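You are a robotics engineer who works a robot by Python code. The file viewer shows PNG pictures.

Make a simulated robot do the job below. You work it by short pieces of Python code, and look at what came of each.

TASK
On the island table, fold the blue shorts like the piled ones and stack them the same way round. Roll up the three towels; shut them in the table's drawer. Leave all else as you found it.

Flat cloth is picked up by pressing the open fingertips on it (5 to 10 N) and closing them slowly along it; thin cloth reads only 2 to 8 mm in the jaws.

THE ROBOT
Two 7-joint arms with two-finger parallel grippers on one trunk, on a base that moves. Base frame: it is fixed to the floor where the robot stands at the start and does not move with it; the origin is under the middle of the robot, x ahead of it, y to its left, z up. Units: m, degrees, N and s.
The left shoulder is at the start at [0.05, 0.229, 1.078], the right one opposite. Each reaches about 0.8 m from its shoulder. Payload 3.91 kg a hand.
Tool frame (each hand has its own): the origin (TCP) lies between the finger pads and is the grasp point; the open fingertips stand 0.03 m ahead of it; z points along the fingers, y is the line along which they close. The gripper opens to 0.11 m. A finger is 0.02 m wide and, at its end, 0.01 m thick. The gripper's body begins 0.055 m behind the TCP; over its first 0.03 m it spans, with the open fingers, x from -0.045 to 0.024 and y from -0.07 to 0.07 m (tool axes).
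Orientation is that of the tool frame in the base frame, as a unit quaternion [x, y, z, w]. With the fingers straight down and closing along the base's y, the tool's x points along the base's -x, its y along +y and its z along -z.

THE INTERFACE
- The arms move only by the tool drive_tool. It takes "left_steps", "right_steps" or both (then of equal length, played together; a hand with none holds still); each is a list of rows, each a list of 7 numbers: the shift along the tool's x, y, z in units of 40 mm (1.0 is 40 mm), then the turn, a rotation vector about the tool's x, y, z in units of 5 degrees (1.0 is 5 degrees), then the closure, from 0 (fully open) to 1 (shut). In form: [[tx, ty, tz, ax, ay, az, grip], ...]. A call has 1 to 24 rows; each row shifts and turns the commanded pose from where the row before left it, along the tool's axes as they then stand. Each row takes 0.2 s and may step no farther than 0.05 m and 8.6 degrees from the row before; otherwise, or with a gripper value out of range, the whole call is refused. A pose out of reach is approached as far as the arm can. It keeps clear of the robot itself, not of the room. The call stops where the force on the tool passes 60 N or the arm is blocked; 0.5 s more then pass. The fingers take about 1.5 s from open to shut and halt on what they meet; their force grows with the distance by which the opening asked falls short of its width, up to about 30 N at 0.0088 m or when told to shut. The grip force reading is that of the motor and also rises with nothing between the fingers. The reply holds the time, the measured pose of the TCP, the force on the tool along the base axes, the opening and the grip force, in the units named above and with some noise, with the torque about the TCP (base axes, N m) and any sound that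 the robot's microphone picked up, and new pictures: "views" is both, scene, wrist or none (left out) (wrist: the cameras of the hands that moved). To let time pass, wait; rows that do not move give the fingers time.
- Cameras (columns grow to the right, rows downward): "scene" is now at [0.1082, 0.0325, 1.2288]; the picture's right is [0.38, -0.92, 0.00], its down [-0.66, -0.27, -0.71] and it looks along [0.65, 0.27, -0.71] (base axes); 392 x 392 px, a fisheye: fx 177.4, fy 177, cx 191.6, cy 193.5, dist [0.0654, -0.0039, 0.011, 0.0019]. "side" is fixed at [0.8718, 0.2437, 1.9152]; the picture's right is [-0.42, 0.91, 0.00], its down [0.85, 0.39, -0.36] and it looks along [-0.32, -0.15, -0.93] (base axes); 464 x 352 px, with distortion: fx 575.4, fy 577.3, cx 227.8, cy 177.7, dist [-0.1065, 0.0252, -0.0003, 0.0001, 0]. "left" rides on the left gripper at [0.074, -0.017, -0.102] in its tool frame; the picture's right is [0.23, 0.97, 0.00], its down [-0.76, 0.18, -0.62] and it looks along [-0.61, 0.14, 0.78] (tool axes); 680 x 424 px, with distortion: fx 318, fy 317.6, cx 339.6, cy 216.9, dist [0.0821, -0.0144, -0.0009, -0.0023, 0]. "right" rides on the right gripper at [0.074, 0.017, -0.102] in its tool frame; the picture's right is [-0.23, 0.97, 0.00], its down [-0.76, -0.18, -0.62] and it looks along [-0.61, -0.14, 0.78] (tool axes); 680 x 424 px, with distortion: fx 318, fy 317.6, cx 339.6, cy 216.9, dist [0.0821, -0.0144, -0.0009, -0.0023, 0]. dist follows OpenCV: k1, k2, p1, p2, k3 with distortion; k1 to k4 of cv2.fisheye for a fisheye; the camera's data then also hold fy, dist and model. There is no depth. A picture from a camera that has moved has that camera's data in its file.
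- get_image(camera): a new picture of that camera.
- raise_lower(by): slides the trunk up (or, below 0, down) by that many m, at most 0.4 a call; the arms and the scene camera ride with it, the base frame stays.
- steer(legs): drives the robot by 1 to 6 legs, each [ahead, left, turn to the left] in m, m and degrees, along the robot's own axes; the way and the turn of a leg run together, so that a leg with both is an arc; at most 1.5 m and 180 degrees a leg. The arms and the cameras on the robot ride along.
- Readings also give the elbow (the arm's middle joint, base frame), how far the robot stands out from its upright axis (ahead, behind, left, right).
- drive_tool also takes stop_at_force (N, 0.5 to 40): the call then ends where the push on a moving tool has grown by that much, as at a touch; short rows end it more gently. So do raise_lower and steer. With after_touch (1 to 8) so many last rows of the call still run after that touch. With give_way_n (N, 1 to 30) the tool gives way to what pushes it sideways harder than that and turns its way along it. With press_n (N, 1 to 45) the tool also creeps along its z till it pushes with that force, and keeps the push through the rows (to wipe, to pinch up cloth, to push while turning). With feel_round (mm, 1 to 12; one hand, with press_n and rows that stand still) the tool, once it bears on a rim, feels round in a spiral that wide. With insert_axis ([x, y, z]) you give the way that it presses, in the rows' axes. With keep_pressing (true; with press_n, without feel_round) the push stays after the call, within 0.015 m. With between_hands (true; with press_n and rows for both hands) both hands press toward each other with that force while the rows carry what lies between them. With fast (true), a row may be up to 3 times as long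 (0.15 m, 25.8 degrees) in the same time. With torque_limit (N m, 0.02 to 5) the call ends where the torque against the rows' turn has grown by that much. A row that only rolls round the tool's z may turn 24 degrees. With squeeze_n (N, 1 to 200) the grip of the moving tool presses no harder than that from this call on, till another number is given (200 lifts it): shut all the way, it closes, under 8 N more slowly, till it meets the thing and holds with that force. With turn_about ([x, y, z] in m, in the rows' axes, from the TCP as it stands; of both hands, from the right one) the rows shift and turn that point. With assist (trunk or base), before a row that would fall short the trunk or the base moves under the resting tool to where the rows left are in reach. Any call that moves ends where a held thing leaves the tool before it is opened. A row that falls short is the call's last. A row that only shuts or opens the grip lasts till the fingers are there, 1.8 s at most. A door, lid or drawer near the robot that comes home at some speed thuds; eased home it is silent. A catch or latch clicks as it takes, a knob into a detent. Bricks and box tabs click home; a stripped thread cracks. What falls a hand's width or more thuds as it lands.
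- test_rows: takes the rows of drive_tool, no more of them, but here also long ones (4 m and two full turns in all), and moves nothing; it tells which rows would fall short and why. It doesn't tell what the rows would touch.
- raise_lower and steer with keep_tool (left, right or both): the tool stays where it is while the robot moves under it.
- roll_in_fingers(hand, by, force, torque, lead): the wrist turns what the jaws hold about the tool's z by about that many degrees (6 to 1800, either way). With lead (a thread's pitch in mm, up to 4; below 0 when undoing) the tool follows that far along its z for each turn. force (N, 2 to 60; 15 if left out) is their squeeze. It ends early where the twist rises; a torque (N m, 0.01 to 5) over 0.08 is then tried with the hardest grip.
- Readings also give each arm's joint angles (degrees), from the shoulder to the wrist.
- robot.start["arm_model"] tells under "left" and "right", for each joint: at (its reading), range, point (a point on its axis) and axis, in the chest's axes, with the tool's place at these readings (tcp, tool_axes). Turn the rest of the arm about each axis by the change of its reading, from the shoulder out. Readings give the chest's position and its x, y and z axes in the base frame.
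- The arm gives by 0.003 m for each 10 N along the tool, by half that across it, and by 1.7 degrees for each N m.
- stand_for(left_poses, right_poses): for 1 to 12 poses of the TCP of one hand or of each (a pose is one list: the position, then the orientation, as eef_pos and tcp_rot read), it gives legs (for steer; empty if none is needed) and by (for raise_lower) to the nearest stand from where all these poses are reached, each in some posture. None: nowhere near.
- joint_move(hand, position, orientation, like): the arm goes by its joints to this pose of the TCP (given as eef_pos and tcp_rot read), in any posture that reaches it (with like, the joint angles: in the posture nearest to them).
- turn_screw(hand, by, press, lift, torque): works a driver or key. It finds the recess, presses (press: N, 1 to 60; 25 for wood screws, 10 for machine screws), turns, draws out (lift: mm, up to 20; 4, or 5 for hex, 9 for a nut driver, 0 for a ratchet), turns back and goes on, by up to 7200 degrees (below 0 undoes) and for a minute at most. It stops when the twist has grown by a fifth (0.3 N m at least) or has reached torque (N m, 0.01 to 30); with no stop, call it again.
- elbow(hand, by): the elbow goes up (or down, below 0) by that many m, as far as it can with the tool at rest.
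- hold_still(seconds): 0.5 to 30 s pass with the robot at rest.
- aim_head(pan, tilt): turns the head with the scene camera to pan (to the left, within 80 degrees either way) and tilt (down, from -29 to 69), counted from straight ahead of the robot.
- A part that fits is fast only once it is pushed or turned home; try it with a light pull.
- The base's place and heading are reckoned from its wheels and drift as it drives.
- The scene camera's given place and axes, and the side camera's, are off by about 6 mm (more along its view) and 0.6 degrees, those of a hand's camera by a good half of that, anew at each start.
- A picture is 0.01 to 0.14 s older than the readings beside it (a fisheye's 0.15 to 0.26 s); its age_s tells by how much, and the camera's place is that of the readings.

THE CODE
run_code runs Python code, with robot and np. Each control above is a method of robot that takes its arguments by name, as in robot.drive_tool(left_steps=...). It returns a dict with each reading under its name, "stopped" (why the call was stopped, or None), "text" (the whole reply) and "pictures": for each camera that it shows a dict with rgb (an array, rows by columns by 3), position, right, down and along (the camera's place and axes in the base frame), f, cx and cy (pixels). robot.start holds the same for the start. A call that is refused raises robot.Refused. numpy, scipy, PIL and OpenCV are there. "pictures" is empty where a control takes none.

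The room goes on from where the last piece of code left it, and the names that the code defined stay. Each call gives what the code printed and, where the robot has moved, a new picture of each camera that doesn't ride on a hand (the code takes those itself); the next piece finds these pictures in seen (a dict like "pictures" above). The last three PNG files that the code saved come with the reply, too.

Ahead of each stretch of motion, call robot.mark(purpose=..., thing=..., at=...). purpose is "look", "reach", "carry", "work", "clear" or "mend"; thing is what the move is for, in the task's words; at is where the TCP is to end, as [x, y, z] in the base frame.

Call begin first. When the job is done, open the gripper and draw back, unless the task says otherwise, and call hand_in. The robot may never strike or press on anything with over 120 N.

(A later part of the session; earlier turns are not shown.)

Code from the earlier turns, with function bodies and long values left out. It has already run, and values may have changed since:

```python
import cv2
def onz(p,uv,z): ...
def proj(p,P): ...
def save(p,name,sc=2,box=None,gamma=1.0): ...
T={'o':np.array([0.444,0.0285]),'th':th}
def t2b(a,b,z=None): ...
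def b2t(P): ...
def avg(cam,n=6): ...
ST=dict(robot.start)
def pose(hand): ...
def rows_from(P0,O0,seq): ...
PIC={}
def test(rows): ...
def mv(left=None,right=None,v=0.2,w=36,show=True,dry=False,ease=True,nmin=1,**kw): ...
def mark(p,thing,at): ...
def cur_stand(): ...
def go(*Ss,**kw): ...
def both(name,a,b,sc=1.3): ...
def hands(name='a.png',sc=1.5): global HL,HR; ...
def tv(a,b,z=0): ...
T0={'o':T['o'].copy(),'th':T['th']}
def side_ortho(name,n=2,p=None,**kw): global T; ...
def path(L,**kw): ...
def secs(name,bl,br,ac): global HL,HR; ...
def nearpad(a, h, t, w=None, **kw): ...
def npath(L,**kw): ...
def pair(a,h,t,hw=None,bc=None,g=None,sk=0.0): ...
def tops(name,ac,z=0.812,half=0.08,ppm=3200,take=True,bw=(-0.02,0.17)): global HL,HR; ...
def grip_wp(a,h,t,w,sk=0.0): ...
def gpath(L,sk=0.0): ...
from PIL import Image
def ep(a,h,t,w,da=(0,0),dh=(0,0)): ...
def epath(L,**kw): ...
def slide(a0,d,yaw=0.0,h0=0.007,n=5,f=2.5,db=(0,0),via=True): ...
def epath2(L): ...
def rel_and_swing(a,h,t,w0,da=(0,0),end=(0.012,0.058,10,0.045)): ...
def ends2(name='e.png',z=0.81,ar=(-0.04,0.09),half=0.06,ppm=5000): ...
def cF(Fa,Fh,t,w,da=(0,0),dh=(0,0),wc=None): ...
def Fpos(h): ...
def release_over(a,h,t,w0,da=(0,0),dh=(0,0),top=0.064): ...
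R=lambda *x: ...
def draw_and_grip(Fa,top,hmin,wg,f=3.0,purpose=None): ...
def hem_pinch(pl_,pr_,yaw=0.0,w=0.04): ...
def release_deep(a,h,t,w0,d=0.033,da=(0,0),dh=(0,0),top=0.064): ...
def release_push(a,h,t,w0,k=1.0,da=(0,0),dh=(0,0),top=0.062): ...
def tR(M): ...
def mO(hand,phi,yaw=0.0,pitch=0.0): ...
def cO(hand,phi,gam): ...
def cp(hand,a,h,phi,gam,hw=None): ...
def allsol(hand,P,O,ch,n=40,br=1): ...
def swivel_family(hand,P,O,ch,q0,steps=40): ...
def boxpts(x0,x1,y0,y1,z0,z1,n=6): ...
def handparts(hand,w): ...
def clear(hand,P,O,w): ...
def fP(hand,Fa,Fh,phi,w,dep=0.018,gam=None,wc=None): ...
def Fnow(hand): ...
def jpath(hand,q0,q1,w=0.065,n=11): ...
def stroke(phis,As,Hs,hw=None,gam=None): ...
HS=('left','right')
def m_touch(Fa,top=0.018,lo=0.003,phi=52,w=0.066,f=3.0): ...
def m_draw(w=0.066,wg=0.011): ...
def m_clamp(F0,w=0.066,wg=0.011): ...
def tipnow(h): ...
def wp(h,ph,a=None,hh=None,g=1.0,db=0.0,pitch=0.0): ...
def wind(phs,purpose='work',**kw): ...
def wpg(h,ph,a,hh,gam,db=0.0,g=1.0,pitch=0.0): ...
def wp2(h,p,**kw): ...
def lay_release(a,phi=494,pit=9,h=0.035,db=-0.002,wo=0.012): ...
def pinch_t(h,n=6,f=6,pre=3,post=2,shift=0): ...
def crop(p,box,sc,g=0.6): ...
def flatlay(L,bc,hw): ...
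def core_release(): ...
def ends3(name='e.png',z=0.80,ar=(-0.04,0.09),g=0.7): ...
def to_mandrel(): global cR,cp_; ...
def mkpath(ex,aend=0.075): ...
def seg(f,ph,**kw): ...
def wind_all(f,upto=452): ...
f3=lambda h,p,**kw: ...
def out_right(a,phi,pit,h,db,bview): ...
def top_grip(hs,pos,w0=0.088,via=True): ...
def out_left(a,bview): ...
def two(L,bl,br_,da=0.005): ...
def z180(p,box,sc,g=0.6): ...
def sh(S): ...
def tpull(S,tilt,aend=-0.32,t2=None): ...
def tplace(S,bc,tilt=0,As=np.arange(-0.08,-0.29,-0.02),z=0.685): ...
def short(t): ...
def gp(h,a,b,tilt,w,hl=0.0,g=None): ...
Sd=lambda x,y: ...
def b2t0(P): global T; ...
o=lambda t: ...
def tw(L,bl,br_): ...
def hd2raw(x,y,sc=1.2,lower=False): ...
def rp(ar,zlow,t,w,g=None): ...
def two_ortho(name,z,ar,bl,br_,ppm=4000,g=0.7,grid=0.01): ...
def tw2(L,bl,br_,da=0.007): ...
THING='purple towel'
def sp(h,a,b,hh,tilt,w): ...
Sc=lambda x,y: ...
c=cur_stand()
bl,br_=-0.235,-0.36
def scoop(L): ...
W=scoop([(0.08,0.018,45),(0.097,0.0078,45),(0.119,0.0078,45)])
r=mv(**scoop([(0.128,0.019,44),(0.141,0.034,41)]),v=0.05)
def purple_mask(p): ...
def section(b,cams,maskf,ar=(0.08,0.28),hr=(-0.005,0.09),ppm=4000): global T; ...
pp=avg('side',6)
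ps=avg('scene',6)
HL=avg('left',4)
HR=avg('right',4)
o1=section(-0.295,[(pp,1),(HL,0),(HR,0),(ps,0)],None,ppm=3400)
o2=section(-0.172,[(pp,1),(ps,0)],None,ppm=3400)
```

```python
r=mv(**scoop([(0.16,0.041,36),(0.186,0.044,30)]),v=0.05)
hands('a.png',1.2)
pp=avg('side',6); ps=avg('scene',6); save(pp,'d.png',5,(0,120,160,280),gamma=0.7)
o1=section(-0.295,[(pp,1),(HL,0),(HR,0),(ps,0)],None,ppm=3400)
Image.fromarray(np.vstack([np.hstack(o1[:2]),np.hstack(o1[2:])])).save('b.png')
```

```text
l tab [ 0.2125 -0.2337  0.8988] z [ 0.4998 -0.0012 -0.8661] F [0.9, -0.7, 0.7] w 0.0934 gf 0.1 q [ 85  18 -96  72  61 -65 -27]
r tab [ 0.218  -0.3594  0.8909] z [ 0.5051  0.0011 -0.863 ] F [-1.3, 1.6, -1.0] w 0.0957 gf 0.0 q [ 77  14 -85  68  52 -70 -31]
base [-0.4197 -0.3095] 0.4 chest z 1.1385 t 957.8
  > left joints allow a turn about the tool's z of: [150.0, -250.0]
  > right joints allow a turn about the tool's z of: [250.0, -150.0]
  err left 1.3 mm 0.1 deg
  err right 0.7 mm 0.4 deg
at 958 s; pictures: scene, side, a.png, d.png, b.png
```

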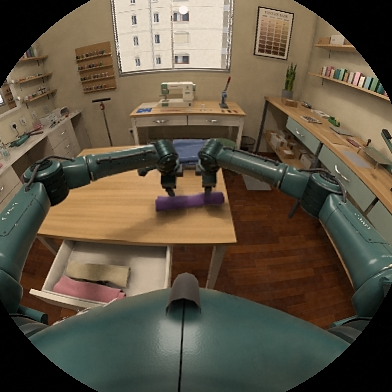

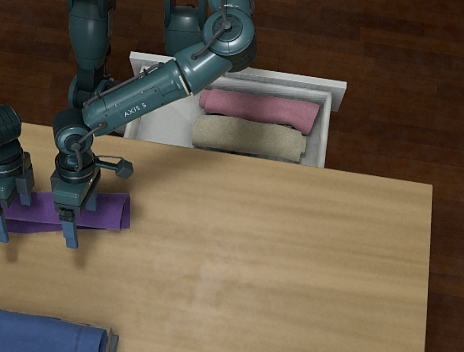

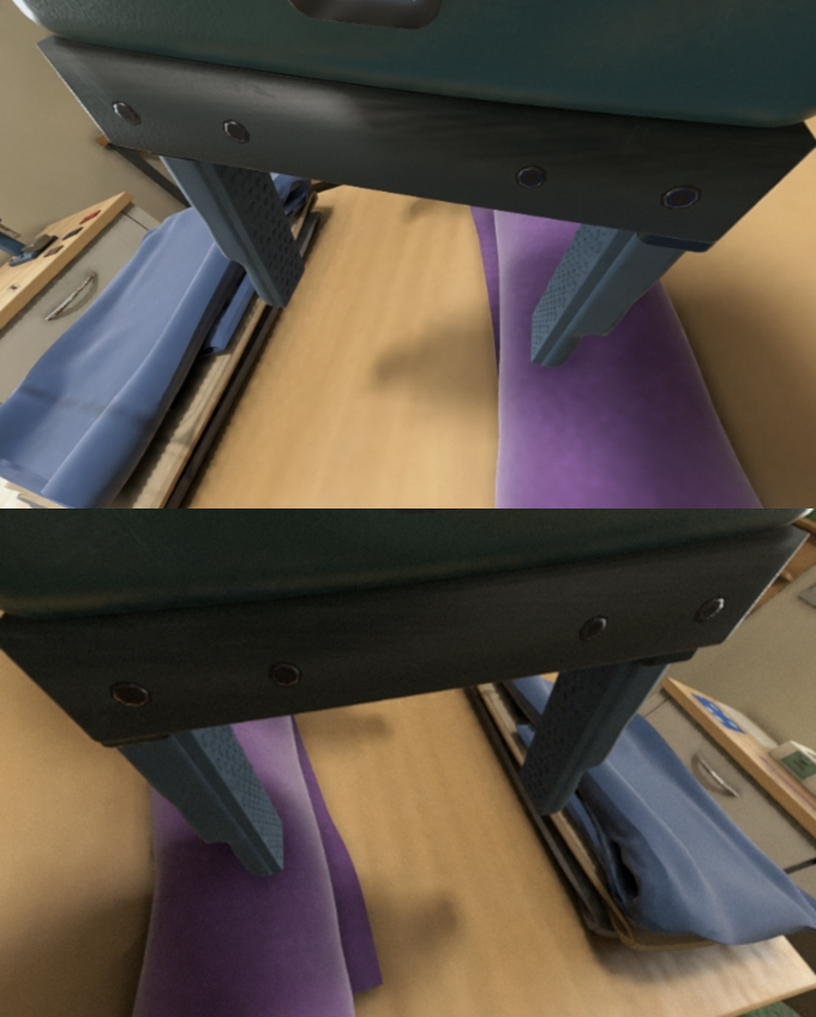

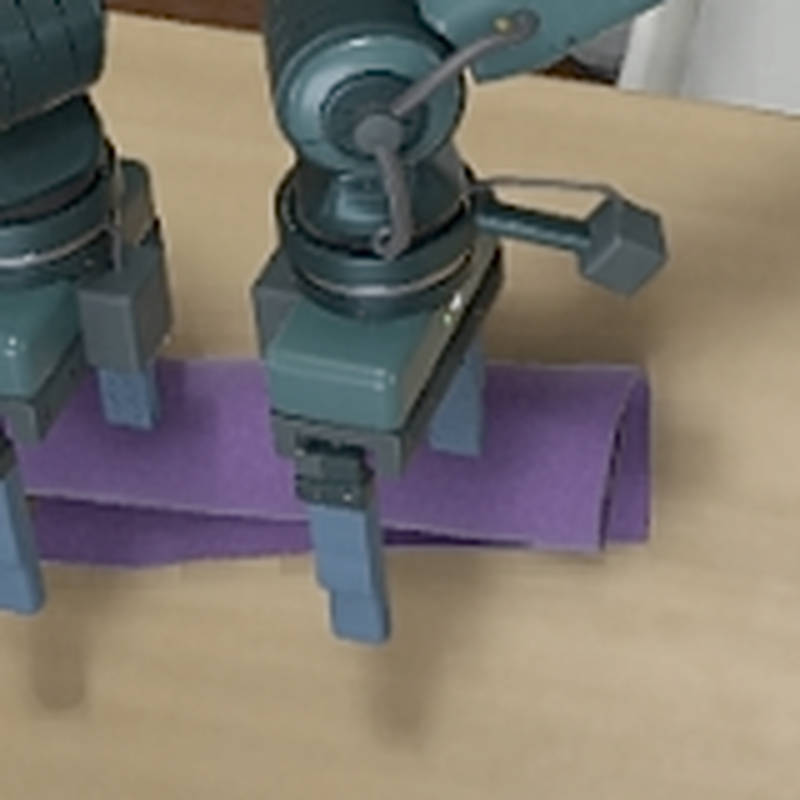

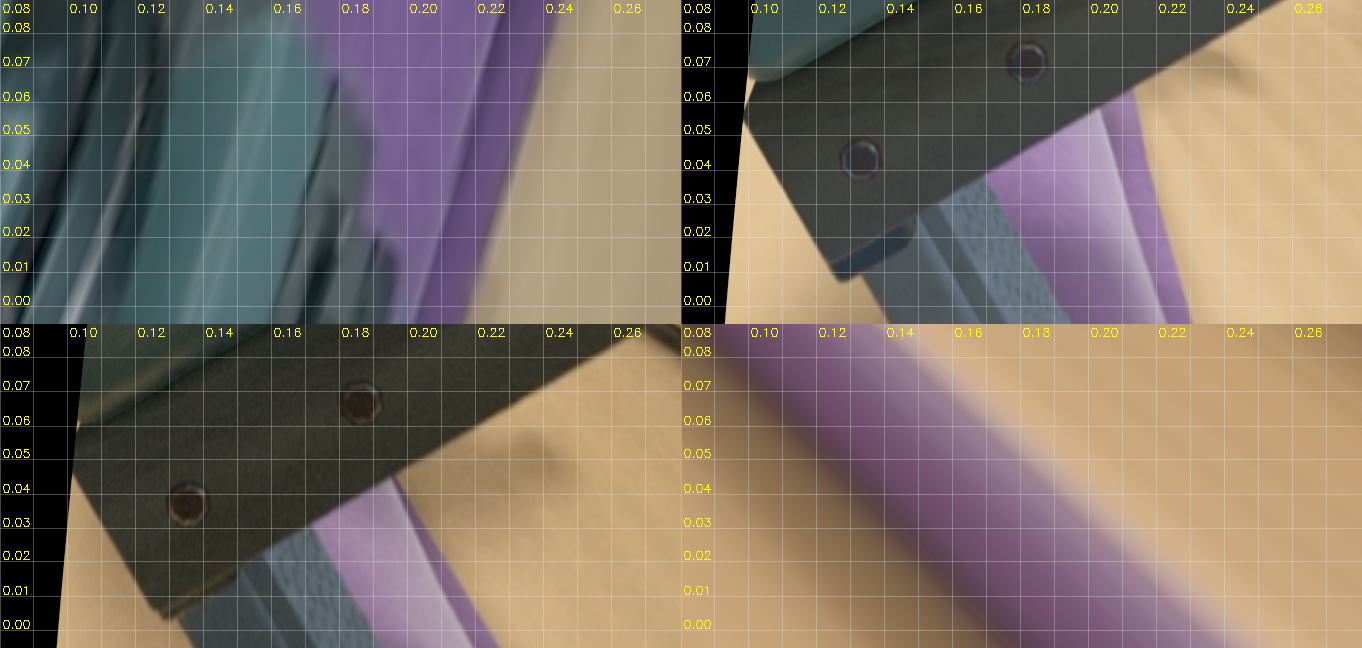

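```python
W={'left':[sp('left',0.178,-0.23,0.058,28,0.095),sp('left',0.125,-0.212,0.048,20,0.095)],
   'right':[sp('right',0.184,-0.361,0.056,28,0.095),sp('right',0.132,-0.368,0.048,20,0.095)]}
mark('reach',THING,W['left'][-1][0])
r=mv(**W,v=0.1)
HL=avg('left',5); HR=avg('right',5); both('a.png',HL,HR,1.2)
pp=avg('side',6); ps=avg('scene',6); save(pp,'d.png',5,(0,120,160,280),gamma=0.7)
o1=section(-0.175,[(HL,0)],None,ppm=6000,ar=(0.09,0.25),hr=(-0.005,0.07)); o2=section(-0.42,[(HR,0)],None,ppm=6000,ar=(0.09,0.25),hr=(-0.005,0.07))
Image.fromarray(np.vstack([o1[0],o2[0]])).save('b.png')
```

```text
l tab [ 0.1596 -0.2131  0.8976] z [ 0.3378  0.0012 -0.9412] F [0.9, -0.6, 0.5] w 0.0934 gf 0.0 q [ 86  24 -95  82  70 -72 -28]
r tab [ 0.1666 -0.3681  0.8931] z [ 0.3386 -0.0028 -0.9409] F [-0.4, 1.1, -0.9] w 0.0957 gf 0.1 q [ 77  18 -82  77  60 -80 -30]
base [-0.4197 -0.3095] 0.4 chest z 1.1385 t 959.3
  > left joints allow a turn about the tool's z of: [140.0, -250.0]
  > right joints allow a turn about the tool's z of: [250.0, -140.0]
  err left 1.1 mm 0.3 deg
  err right 0.3 mm 0.3 deg
at 959 s; pictures: scene, side, a.png, d.png, b.png
```

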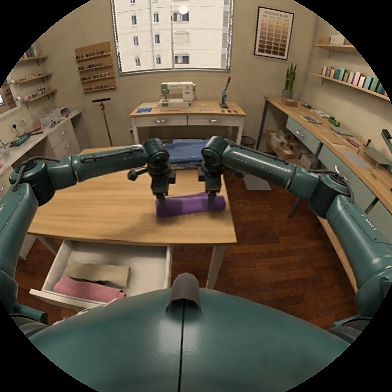

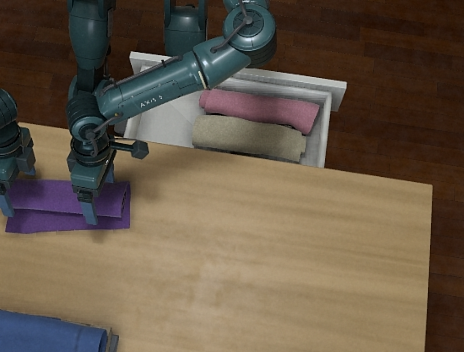

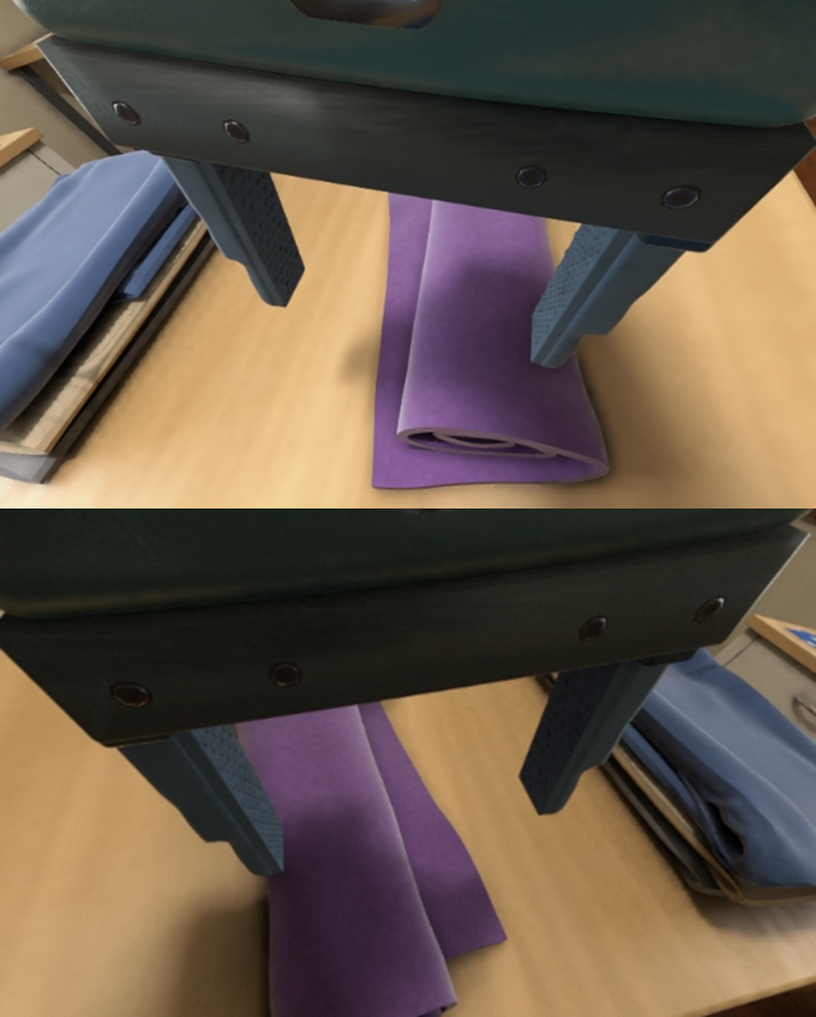

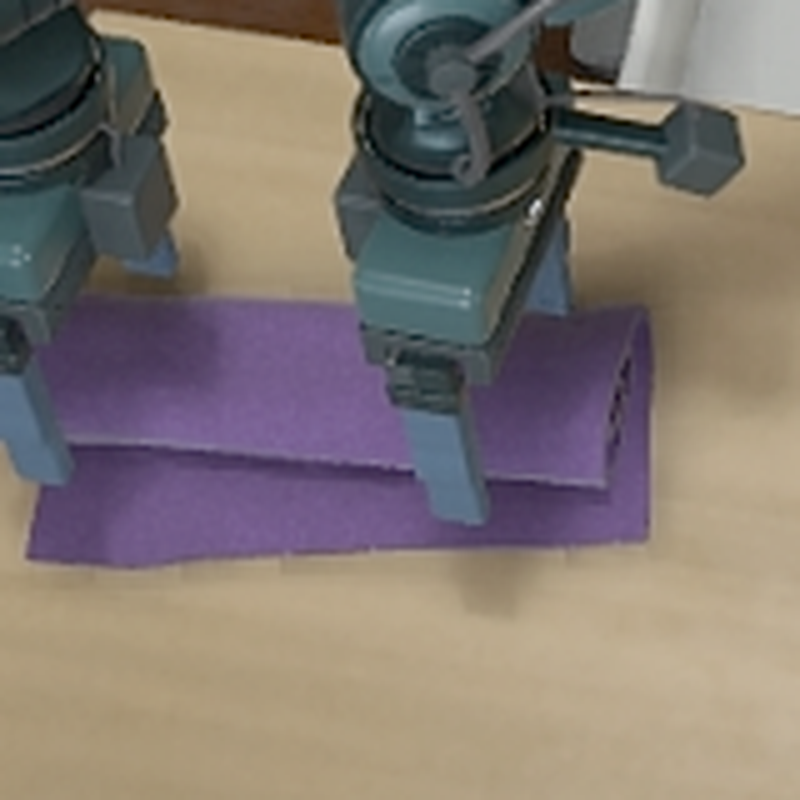

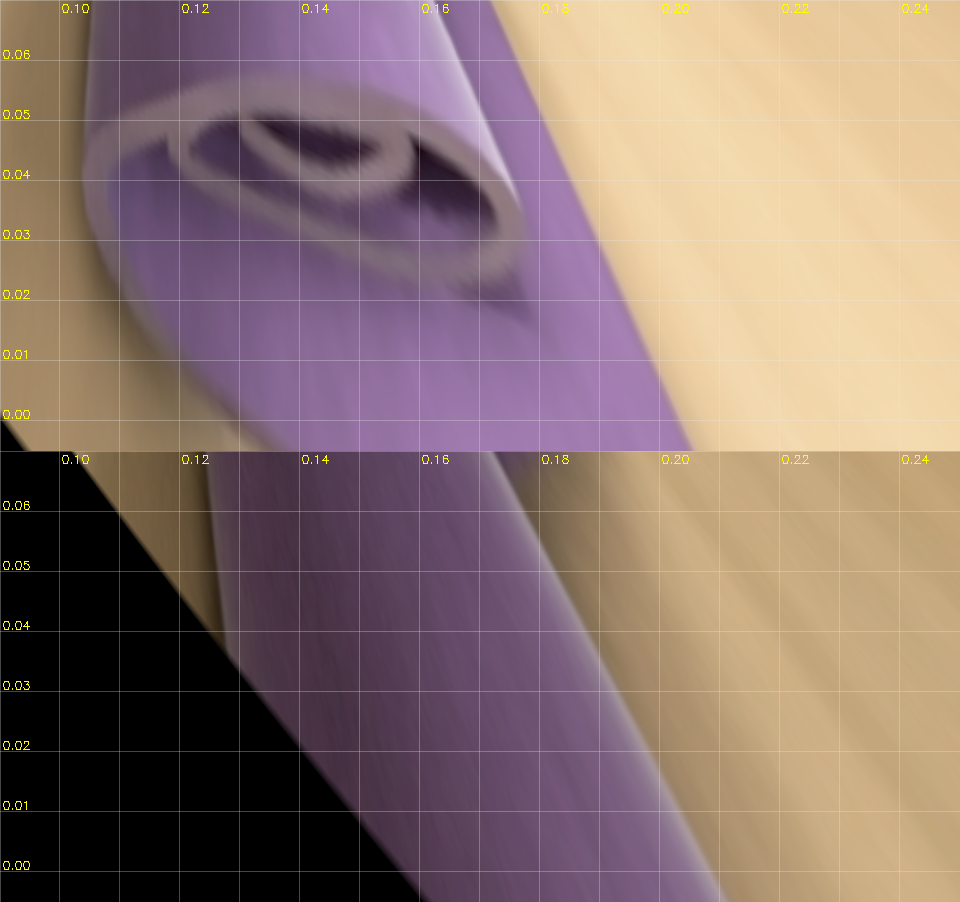

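```python
bl,br_=-0.222,-0.365
def scoop(L):
    W={'left':[],'right':[]}
    for a,hh,t in L:
        W['left'].append(sp('left',a,bl,hh,t,0.095))
        ar=a+np.interp(a,[0.11,0.2],[0.016,0.008]); W['right'].append(sp('right',ar,br_,hh,t,0.095))
    return W
mark('mend',THING,scoop([(0.228,0.038,28)])['left'][0][0])
W=scoop([(0.096,0.036,32),(0.094,0.014,42),(0.106,0.008,45),(0.128,0.009,45),(0.142,0.016,45),(0.156,0.025,44)])
r=mv(**W,v=0.06)
HL=avg('left',3); HR=avg('right',3); both('a.png',HL,HR,1.2)
pp=avg('side',4); save(pp,'d.png',5,(0,120,160,280),gamma=0.7)
o1=section(-0.185,[(HL,0)],None,ppm=5000,ar=(0.09,0.27),hr=(-0.005,0.075)); o2=section(-0.295,[(HR,0)],None,ppm=5000,ar=(0.09,0.27),hr=(-0.005,0.075))
Image.fromarray(np.vstack([o1[0],o2[0]])).save('b.png')
```

```text
l tab [ 0.1696 -0.2218  0.8847] z [ 0.6964  0.0036 -0.7177] F [1.1, -0.7, 0.7] w 0.0934 gf 0.0 q [  83   26 -102   94   37  -65   -5]
r tab [ 0.1818 -0.365   0.8798] z [ 0.6957  0.0014 -0.7184] F [-1.9, 2.1, -0.5] w 0.0957 gf 0.0 q [ 73  22 -90  88  32 -70 -12]
base [-0.4197 -0.3095] 0.4 chest z 1.1377 t 962.1
  > left joints allow a turn about the tool's z of: [200.0, -250.0]
  > right joints allow a turn about the tool's z of: [250.0, -200.0]
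  err left 0.4 mm 0.4 deg
  err right 0.7 mm 0.2 deg
at 962 s; pictures: scene, side, a.png, d.png, b.png
```

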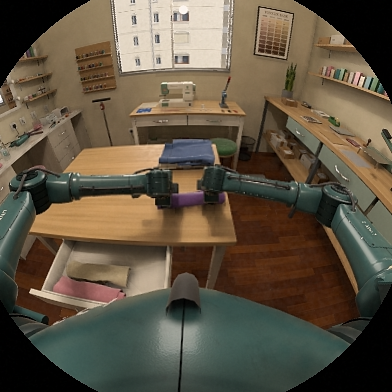

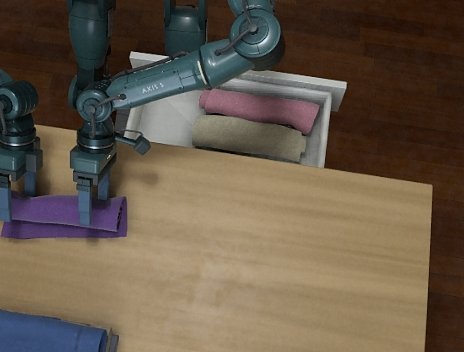

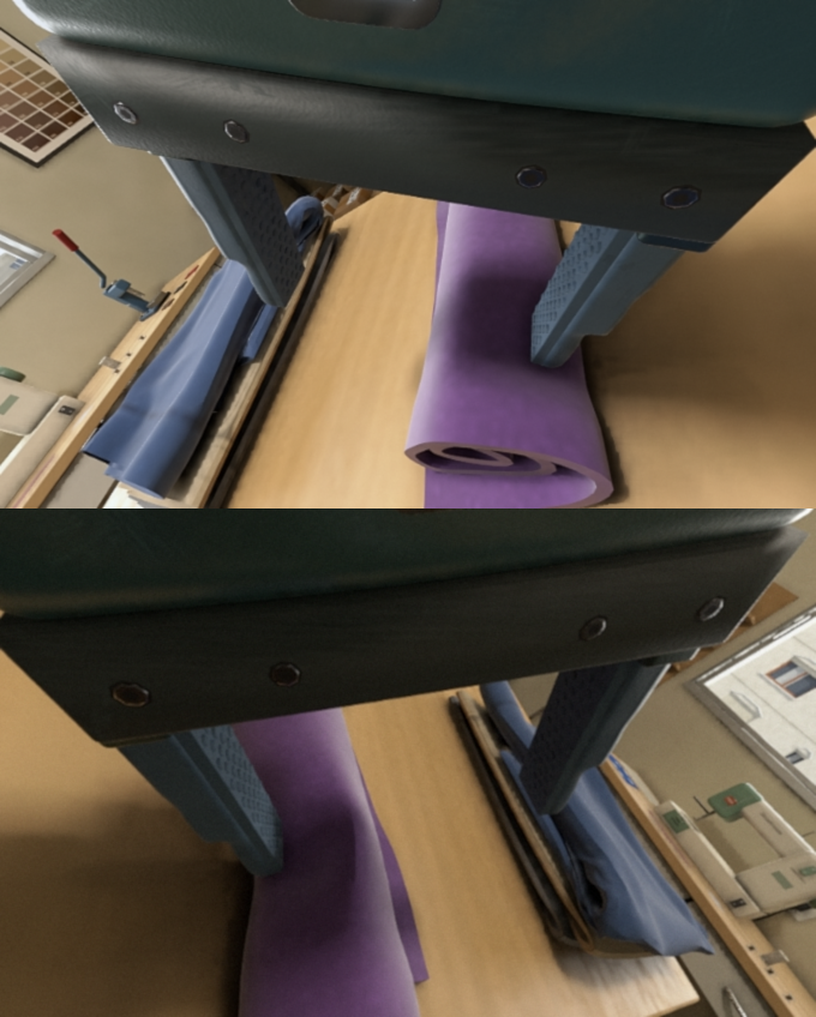

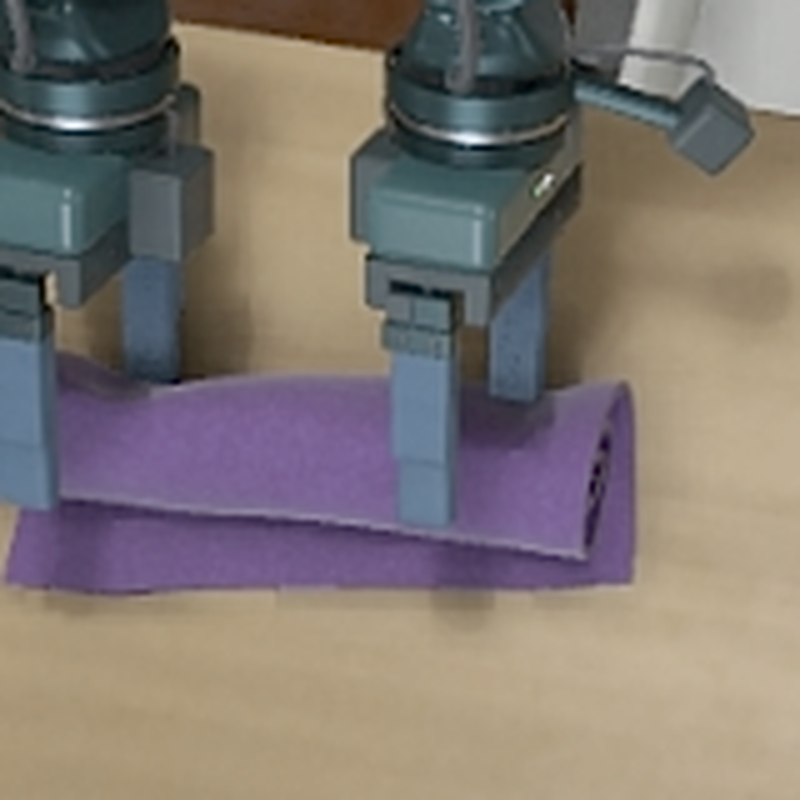

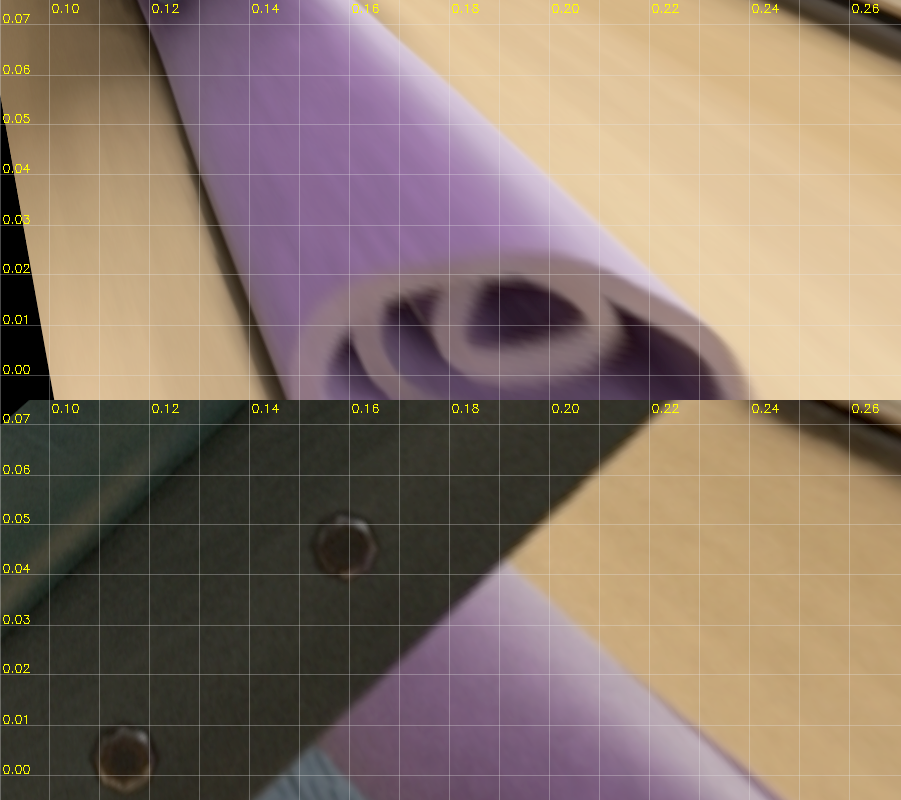

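```python
def look_p():
    global HL,HR,pp
    HL=avg('left',3); HR=avg('right',3); both('a.png',HL,HR,1.2)
    pp=avg('side',4); save(pp,'d.png',5,(0,130,160,290),gamma=0.7)
r=mv(**scoop([(0.172,0.031,42),(0.192,0.033,38),(0.212,0.032,33)]),v=0.05)
look_p()
```

```text
l tab [ 0.235  -0.2222  0.8879] z [ 0.5469 -0.003  -0.8372] F [0.6, -0.7, 1.4] w 0.0934 gf 0.2 q [ 84  17 -98  68  60 -60 -29]
r tab [ 0.2426 -0.3646  0.8839] z [ 0.5431  0.0009 -0.8397] F [-1.6, 1.5, 0.6] w 0.0957 gf 0.2 q [ 77  12 -86  62  51 -66 -32]
base [-0.4197 -0.3095] 0.4 chest z 1.1391 t 964.2
  > left joints allow a turn about the tool's z of: [150.0, -250.0]
  > right joints allow a turn about the tool's z of: [250.0, -150.0]
  err left 0.6 mm 0.6 deg
  err right 1.0 mm 0.2 deg
at 964 s; pictures: scene, side, a.png, d.png
```

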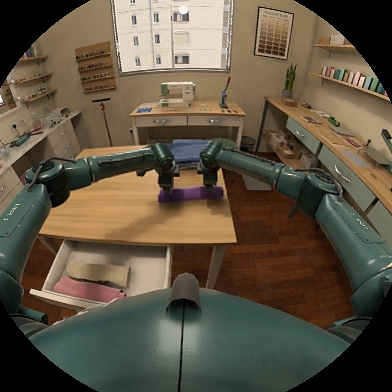

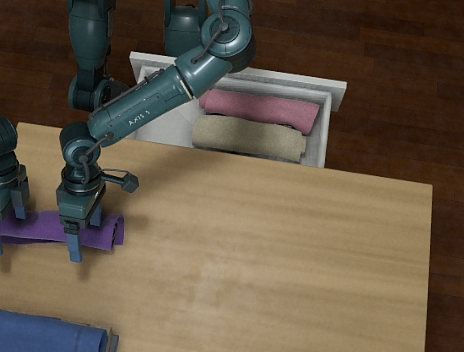

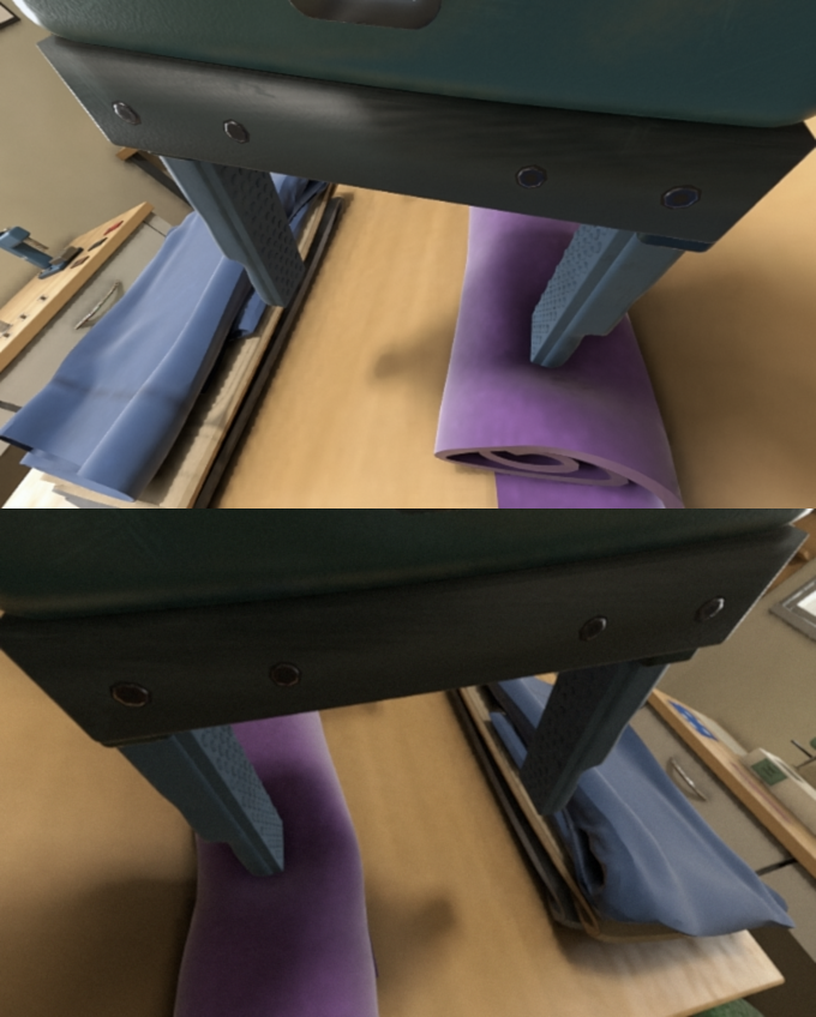

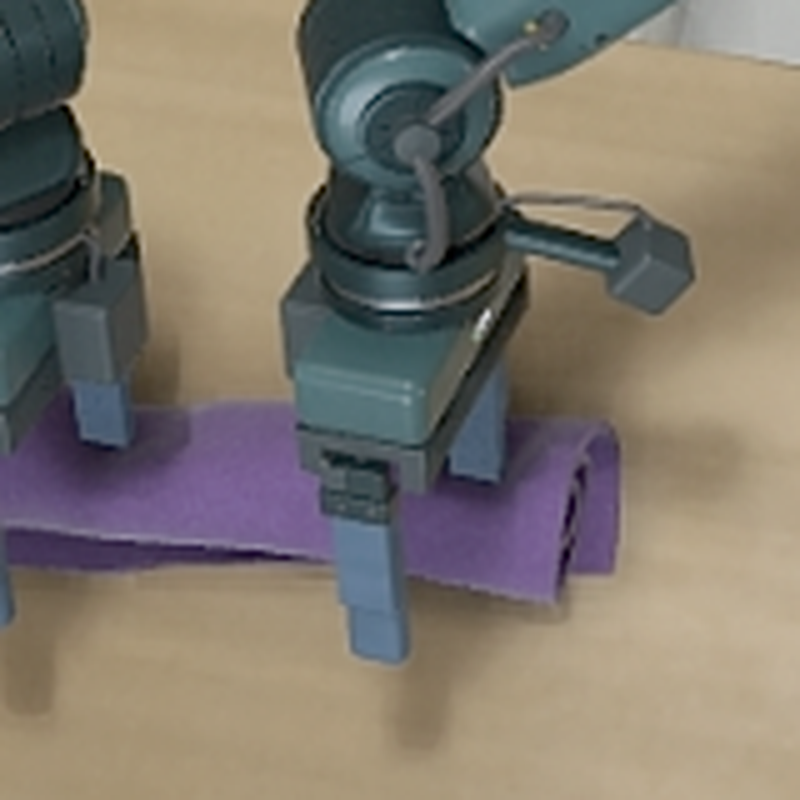

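```python
HL=avg('left',6)
o1=[section(b,[(HL,0)],None,ppm=5000,ar=(0.14,0.32),hr=(-0.01,0.06))[0] for b in (-0.19,-0.196)]
Image.fromarray(np.vstack(o1)).save('b.png')
z180(HL,(350,330,600,424),5,0.7).save('a.png')
pp=avg('side',6); side_ortho('s.png',p=pp,z=0.815,ar=(0.1,0.32),br=(-0.45,-0.14),ppm=3500,grid=0.02,gamma=0.7)
```

```text
at 964 s; pictures: b.png, a.png, s.png
```

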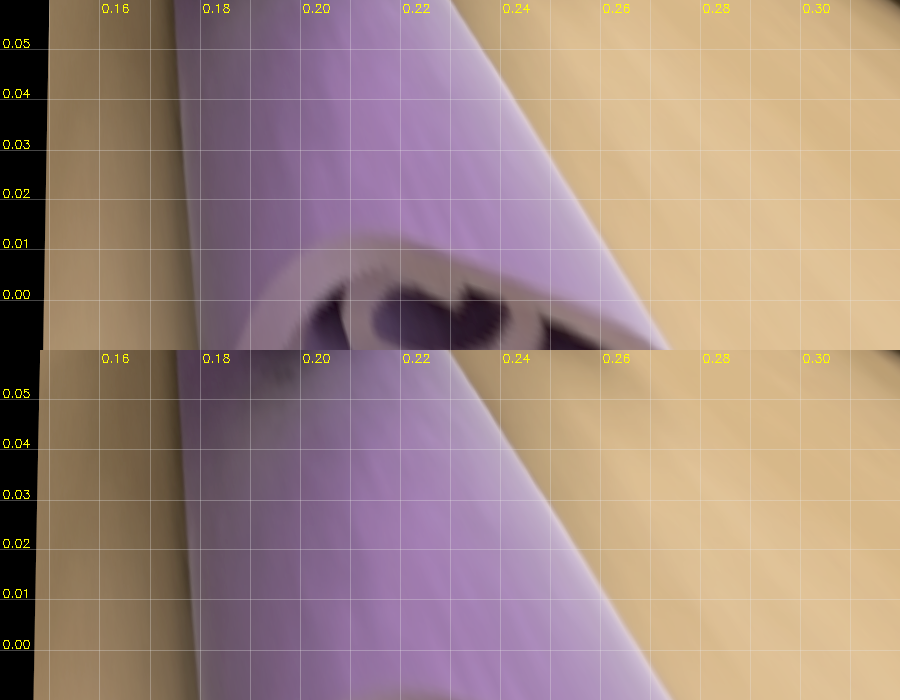

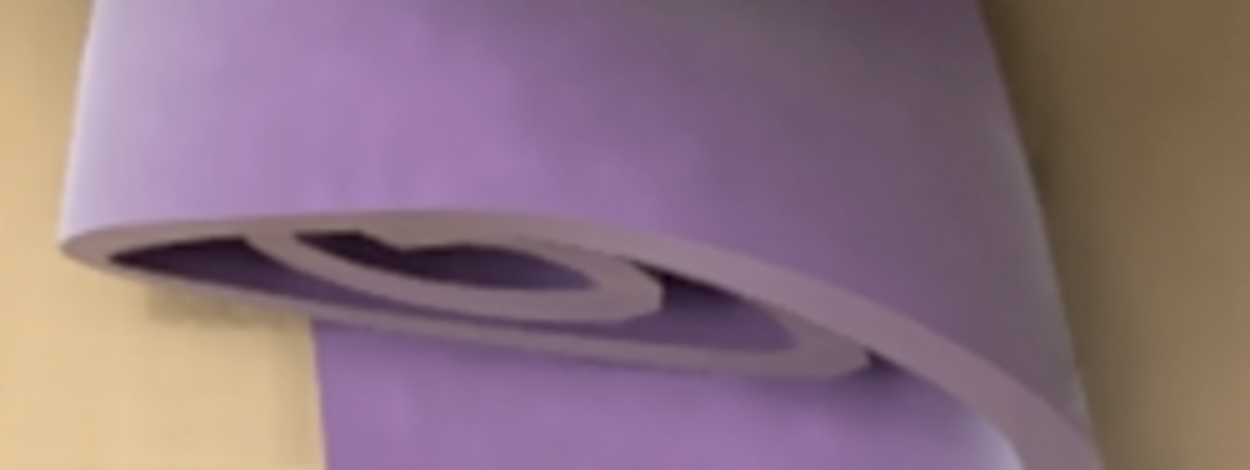

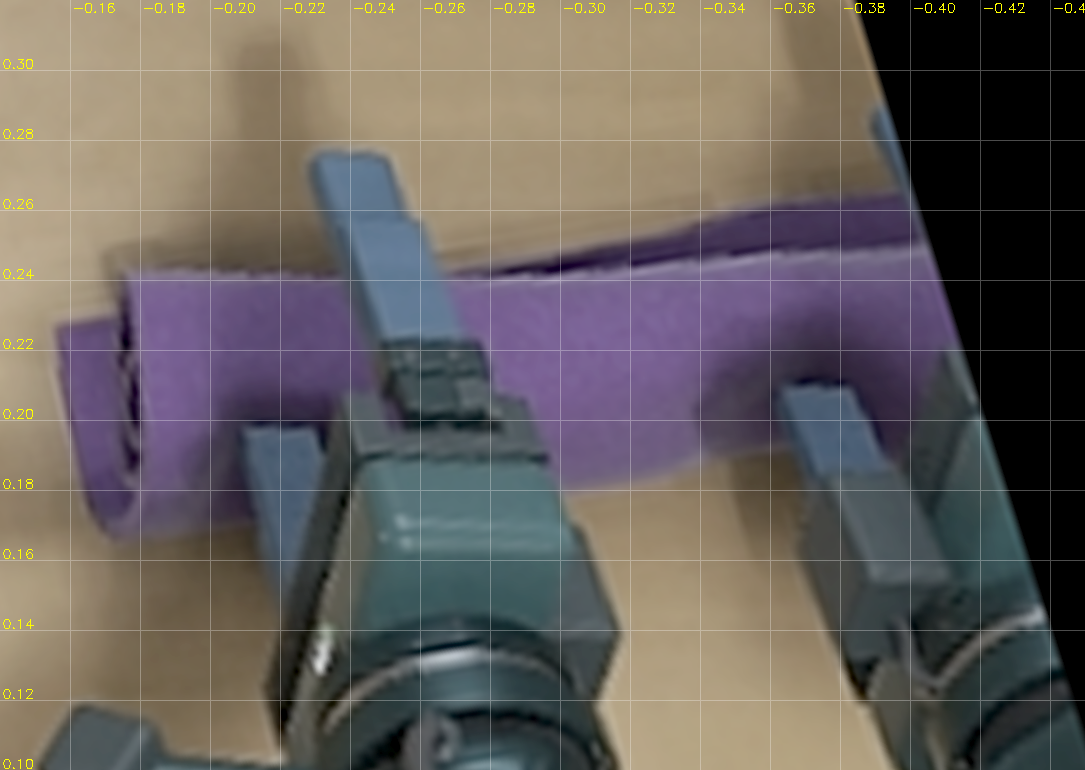

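```python
W={'left':[sp('left',0.232,bl,0.031,31,0.095),sp('left',0.249,bl,0.029,30,0.095)],'right':[sp('right',0.242,br_,0.031,31,0.095),sp('right',0.262,br_,0.029,30,0.095)]}
r=mv(**W,dry=True,v=0.05)
if 'every row' in r['text']:
    r=mv(**W,v=0.05,show=False); print(r['stopped'])
    PIC['l1']=avg('left',2);PIC['r1']=avg('right',2); PIC['s1']=avg('side',3)
    mark('reach',THING,gp('left',0.24,bl,11,0.085)[0])
    W={'left':[sp('left',0.247,bl,0.048,29,0.095),sp('left',0.205,bl,0.056,20,0.095)],'right':[sp('right',0.26,br_,0.048,29,0.095),sp('right',0.21,br_,0.056,20,0.095)]}
    r=mv(**W,v=0.07)
    both('b.png',PIC['l1'],PIC['r1'],1.0)
    HL=avg('left',3); HR=avg('right',3); both('a.png',HL,HR,1.2)
    pp=avg('side',6); side_ortho('s.png',p=pp,z=0.815,ar=(0.1,0.32),br=(-0.45,-0.14),ppm=3500,grid=0.02,gamma=0.7)
```

```text
6 rows: every row is in reach
None
l tab [ 0.2395 -0.221   0.9053] z [ 0.3401 -0.0017 -0.9404] F [0.9, -0.6, 0.8] w 0.0934 gf 0.0 q [ 86  11 -93  52  75 -69 -46]
r tab [ 0.2449 -0.3655  0.9009] z [ 0.3455 -0.0023 -0.9384] F [-0.7, 0.9, -0.8] w 0.0957 gf 0.1 q [ 79   5 -79  47  62 -74 -47]
base [-0.4197 -0.3095] 0.4 chest z 1.1402 t 967.5
  > left joints allow a turn about the tool's z of: [120.0, -220.0]
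  > right joints allow a turn about the tool's z of: [230.0, -120.0]
  err left 1.0 mm 0.2 deg
  err right 0.7 mm 0.3 deg
at 967 s; pictures: scene, side, b.png, a.png, s.png
```

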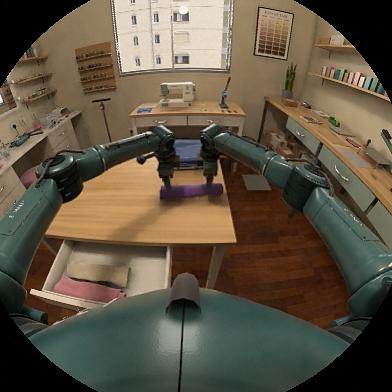

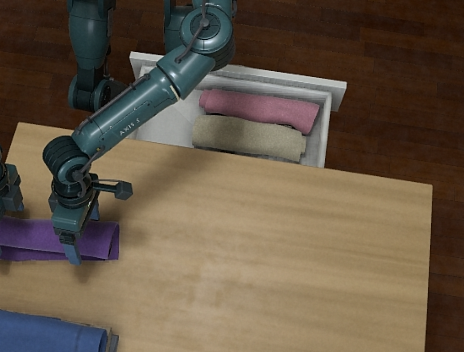

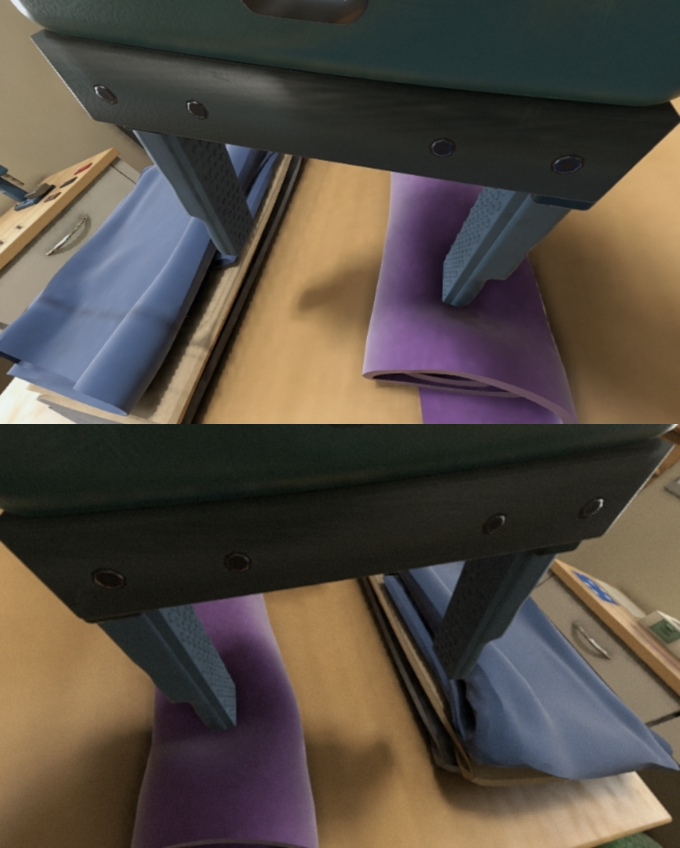

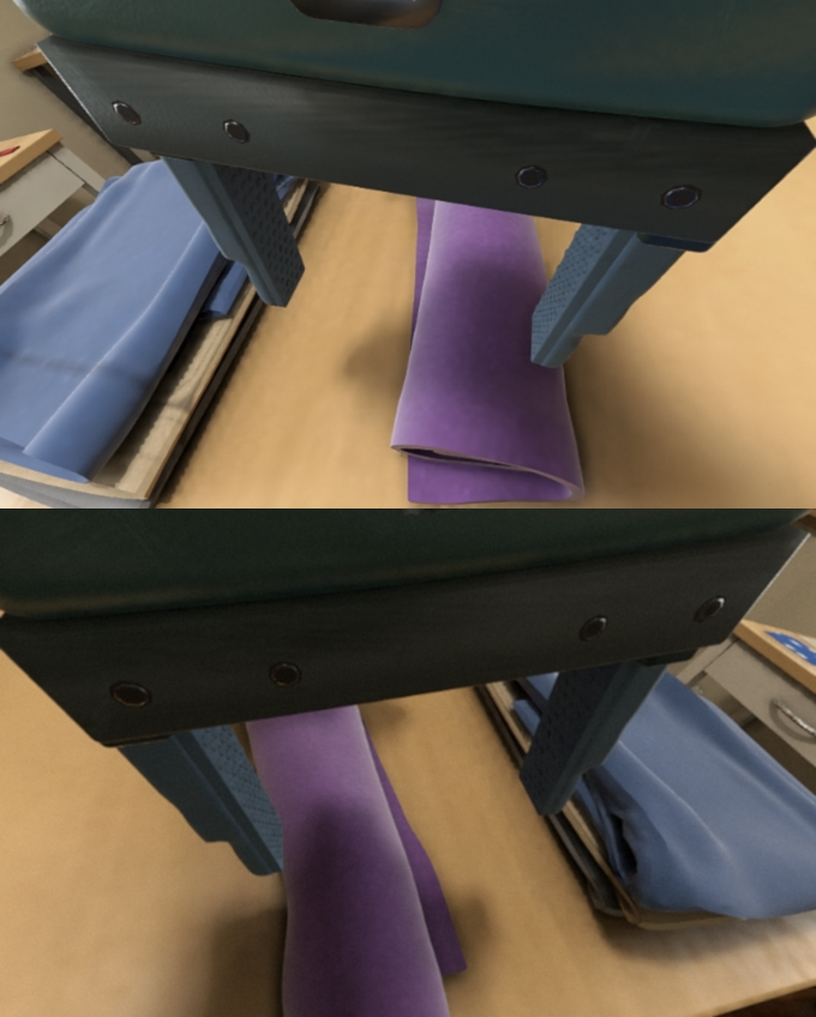

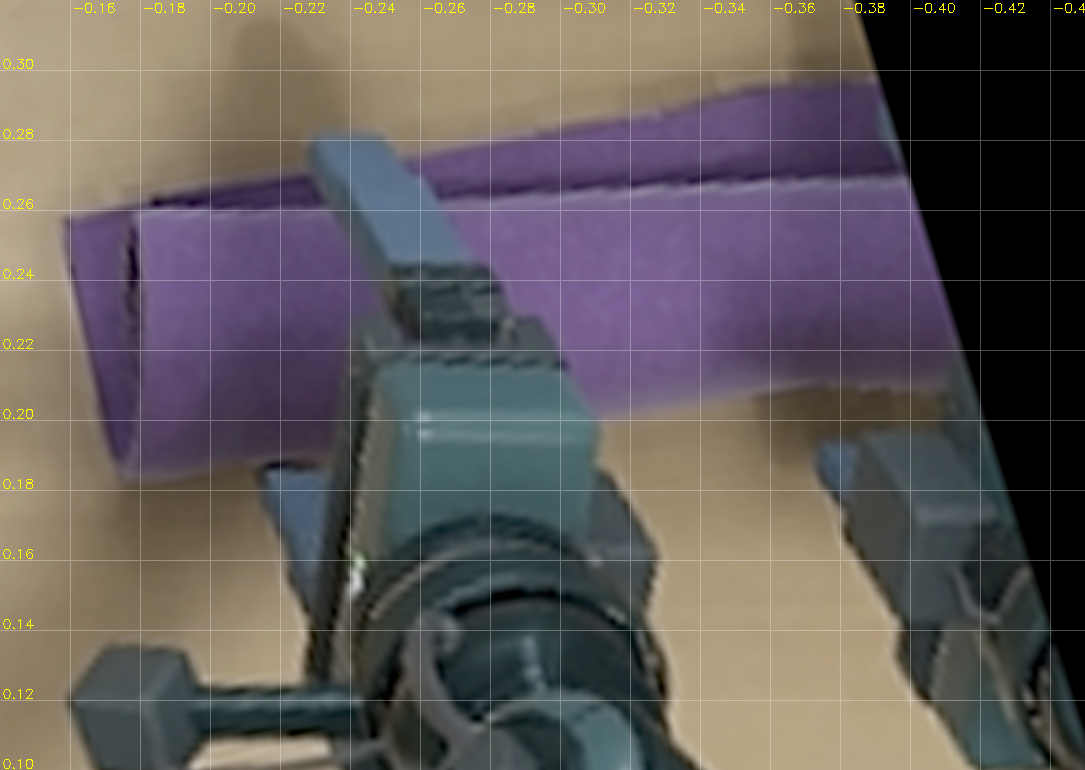

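```python
two_ortho('b.png',0.815,(0.15,0.33),(-0.31,-0.14),(-0.45,-0.28))
for t in (8,10,12):
    chk={'left':[gp('left',0.232,-0.238,t,0.086,0.03),gp('left',0.232,-0.238,t,0.086),gp('left',0.23,-0.238,t,0.03)],'right':[gp('right',0.242,-0.365,t,0.08,0.03),gp('right',0.242,-0.365,t,0.08),gp('right',0.24,-0.365,t,0.03)]}
    print(t,short(test({h:rows_from(*pose(h),chk[h]) for h in HS})['text']))
```

```text
8 right hand would fall short: row 2, 3 (row 2: the arm is stretched; short by 0.01 m and 0.0 degrees; the last pose is in reach wit
10 every row is in reach
12 every row is in reach
at 967 s; pictures: scene, side, b.png
```

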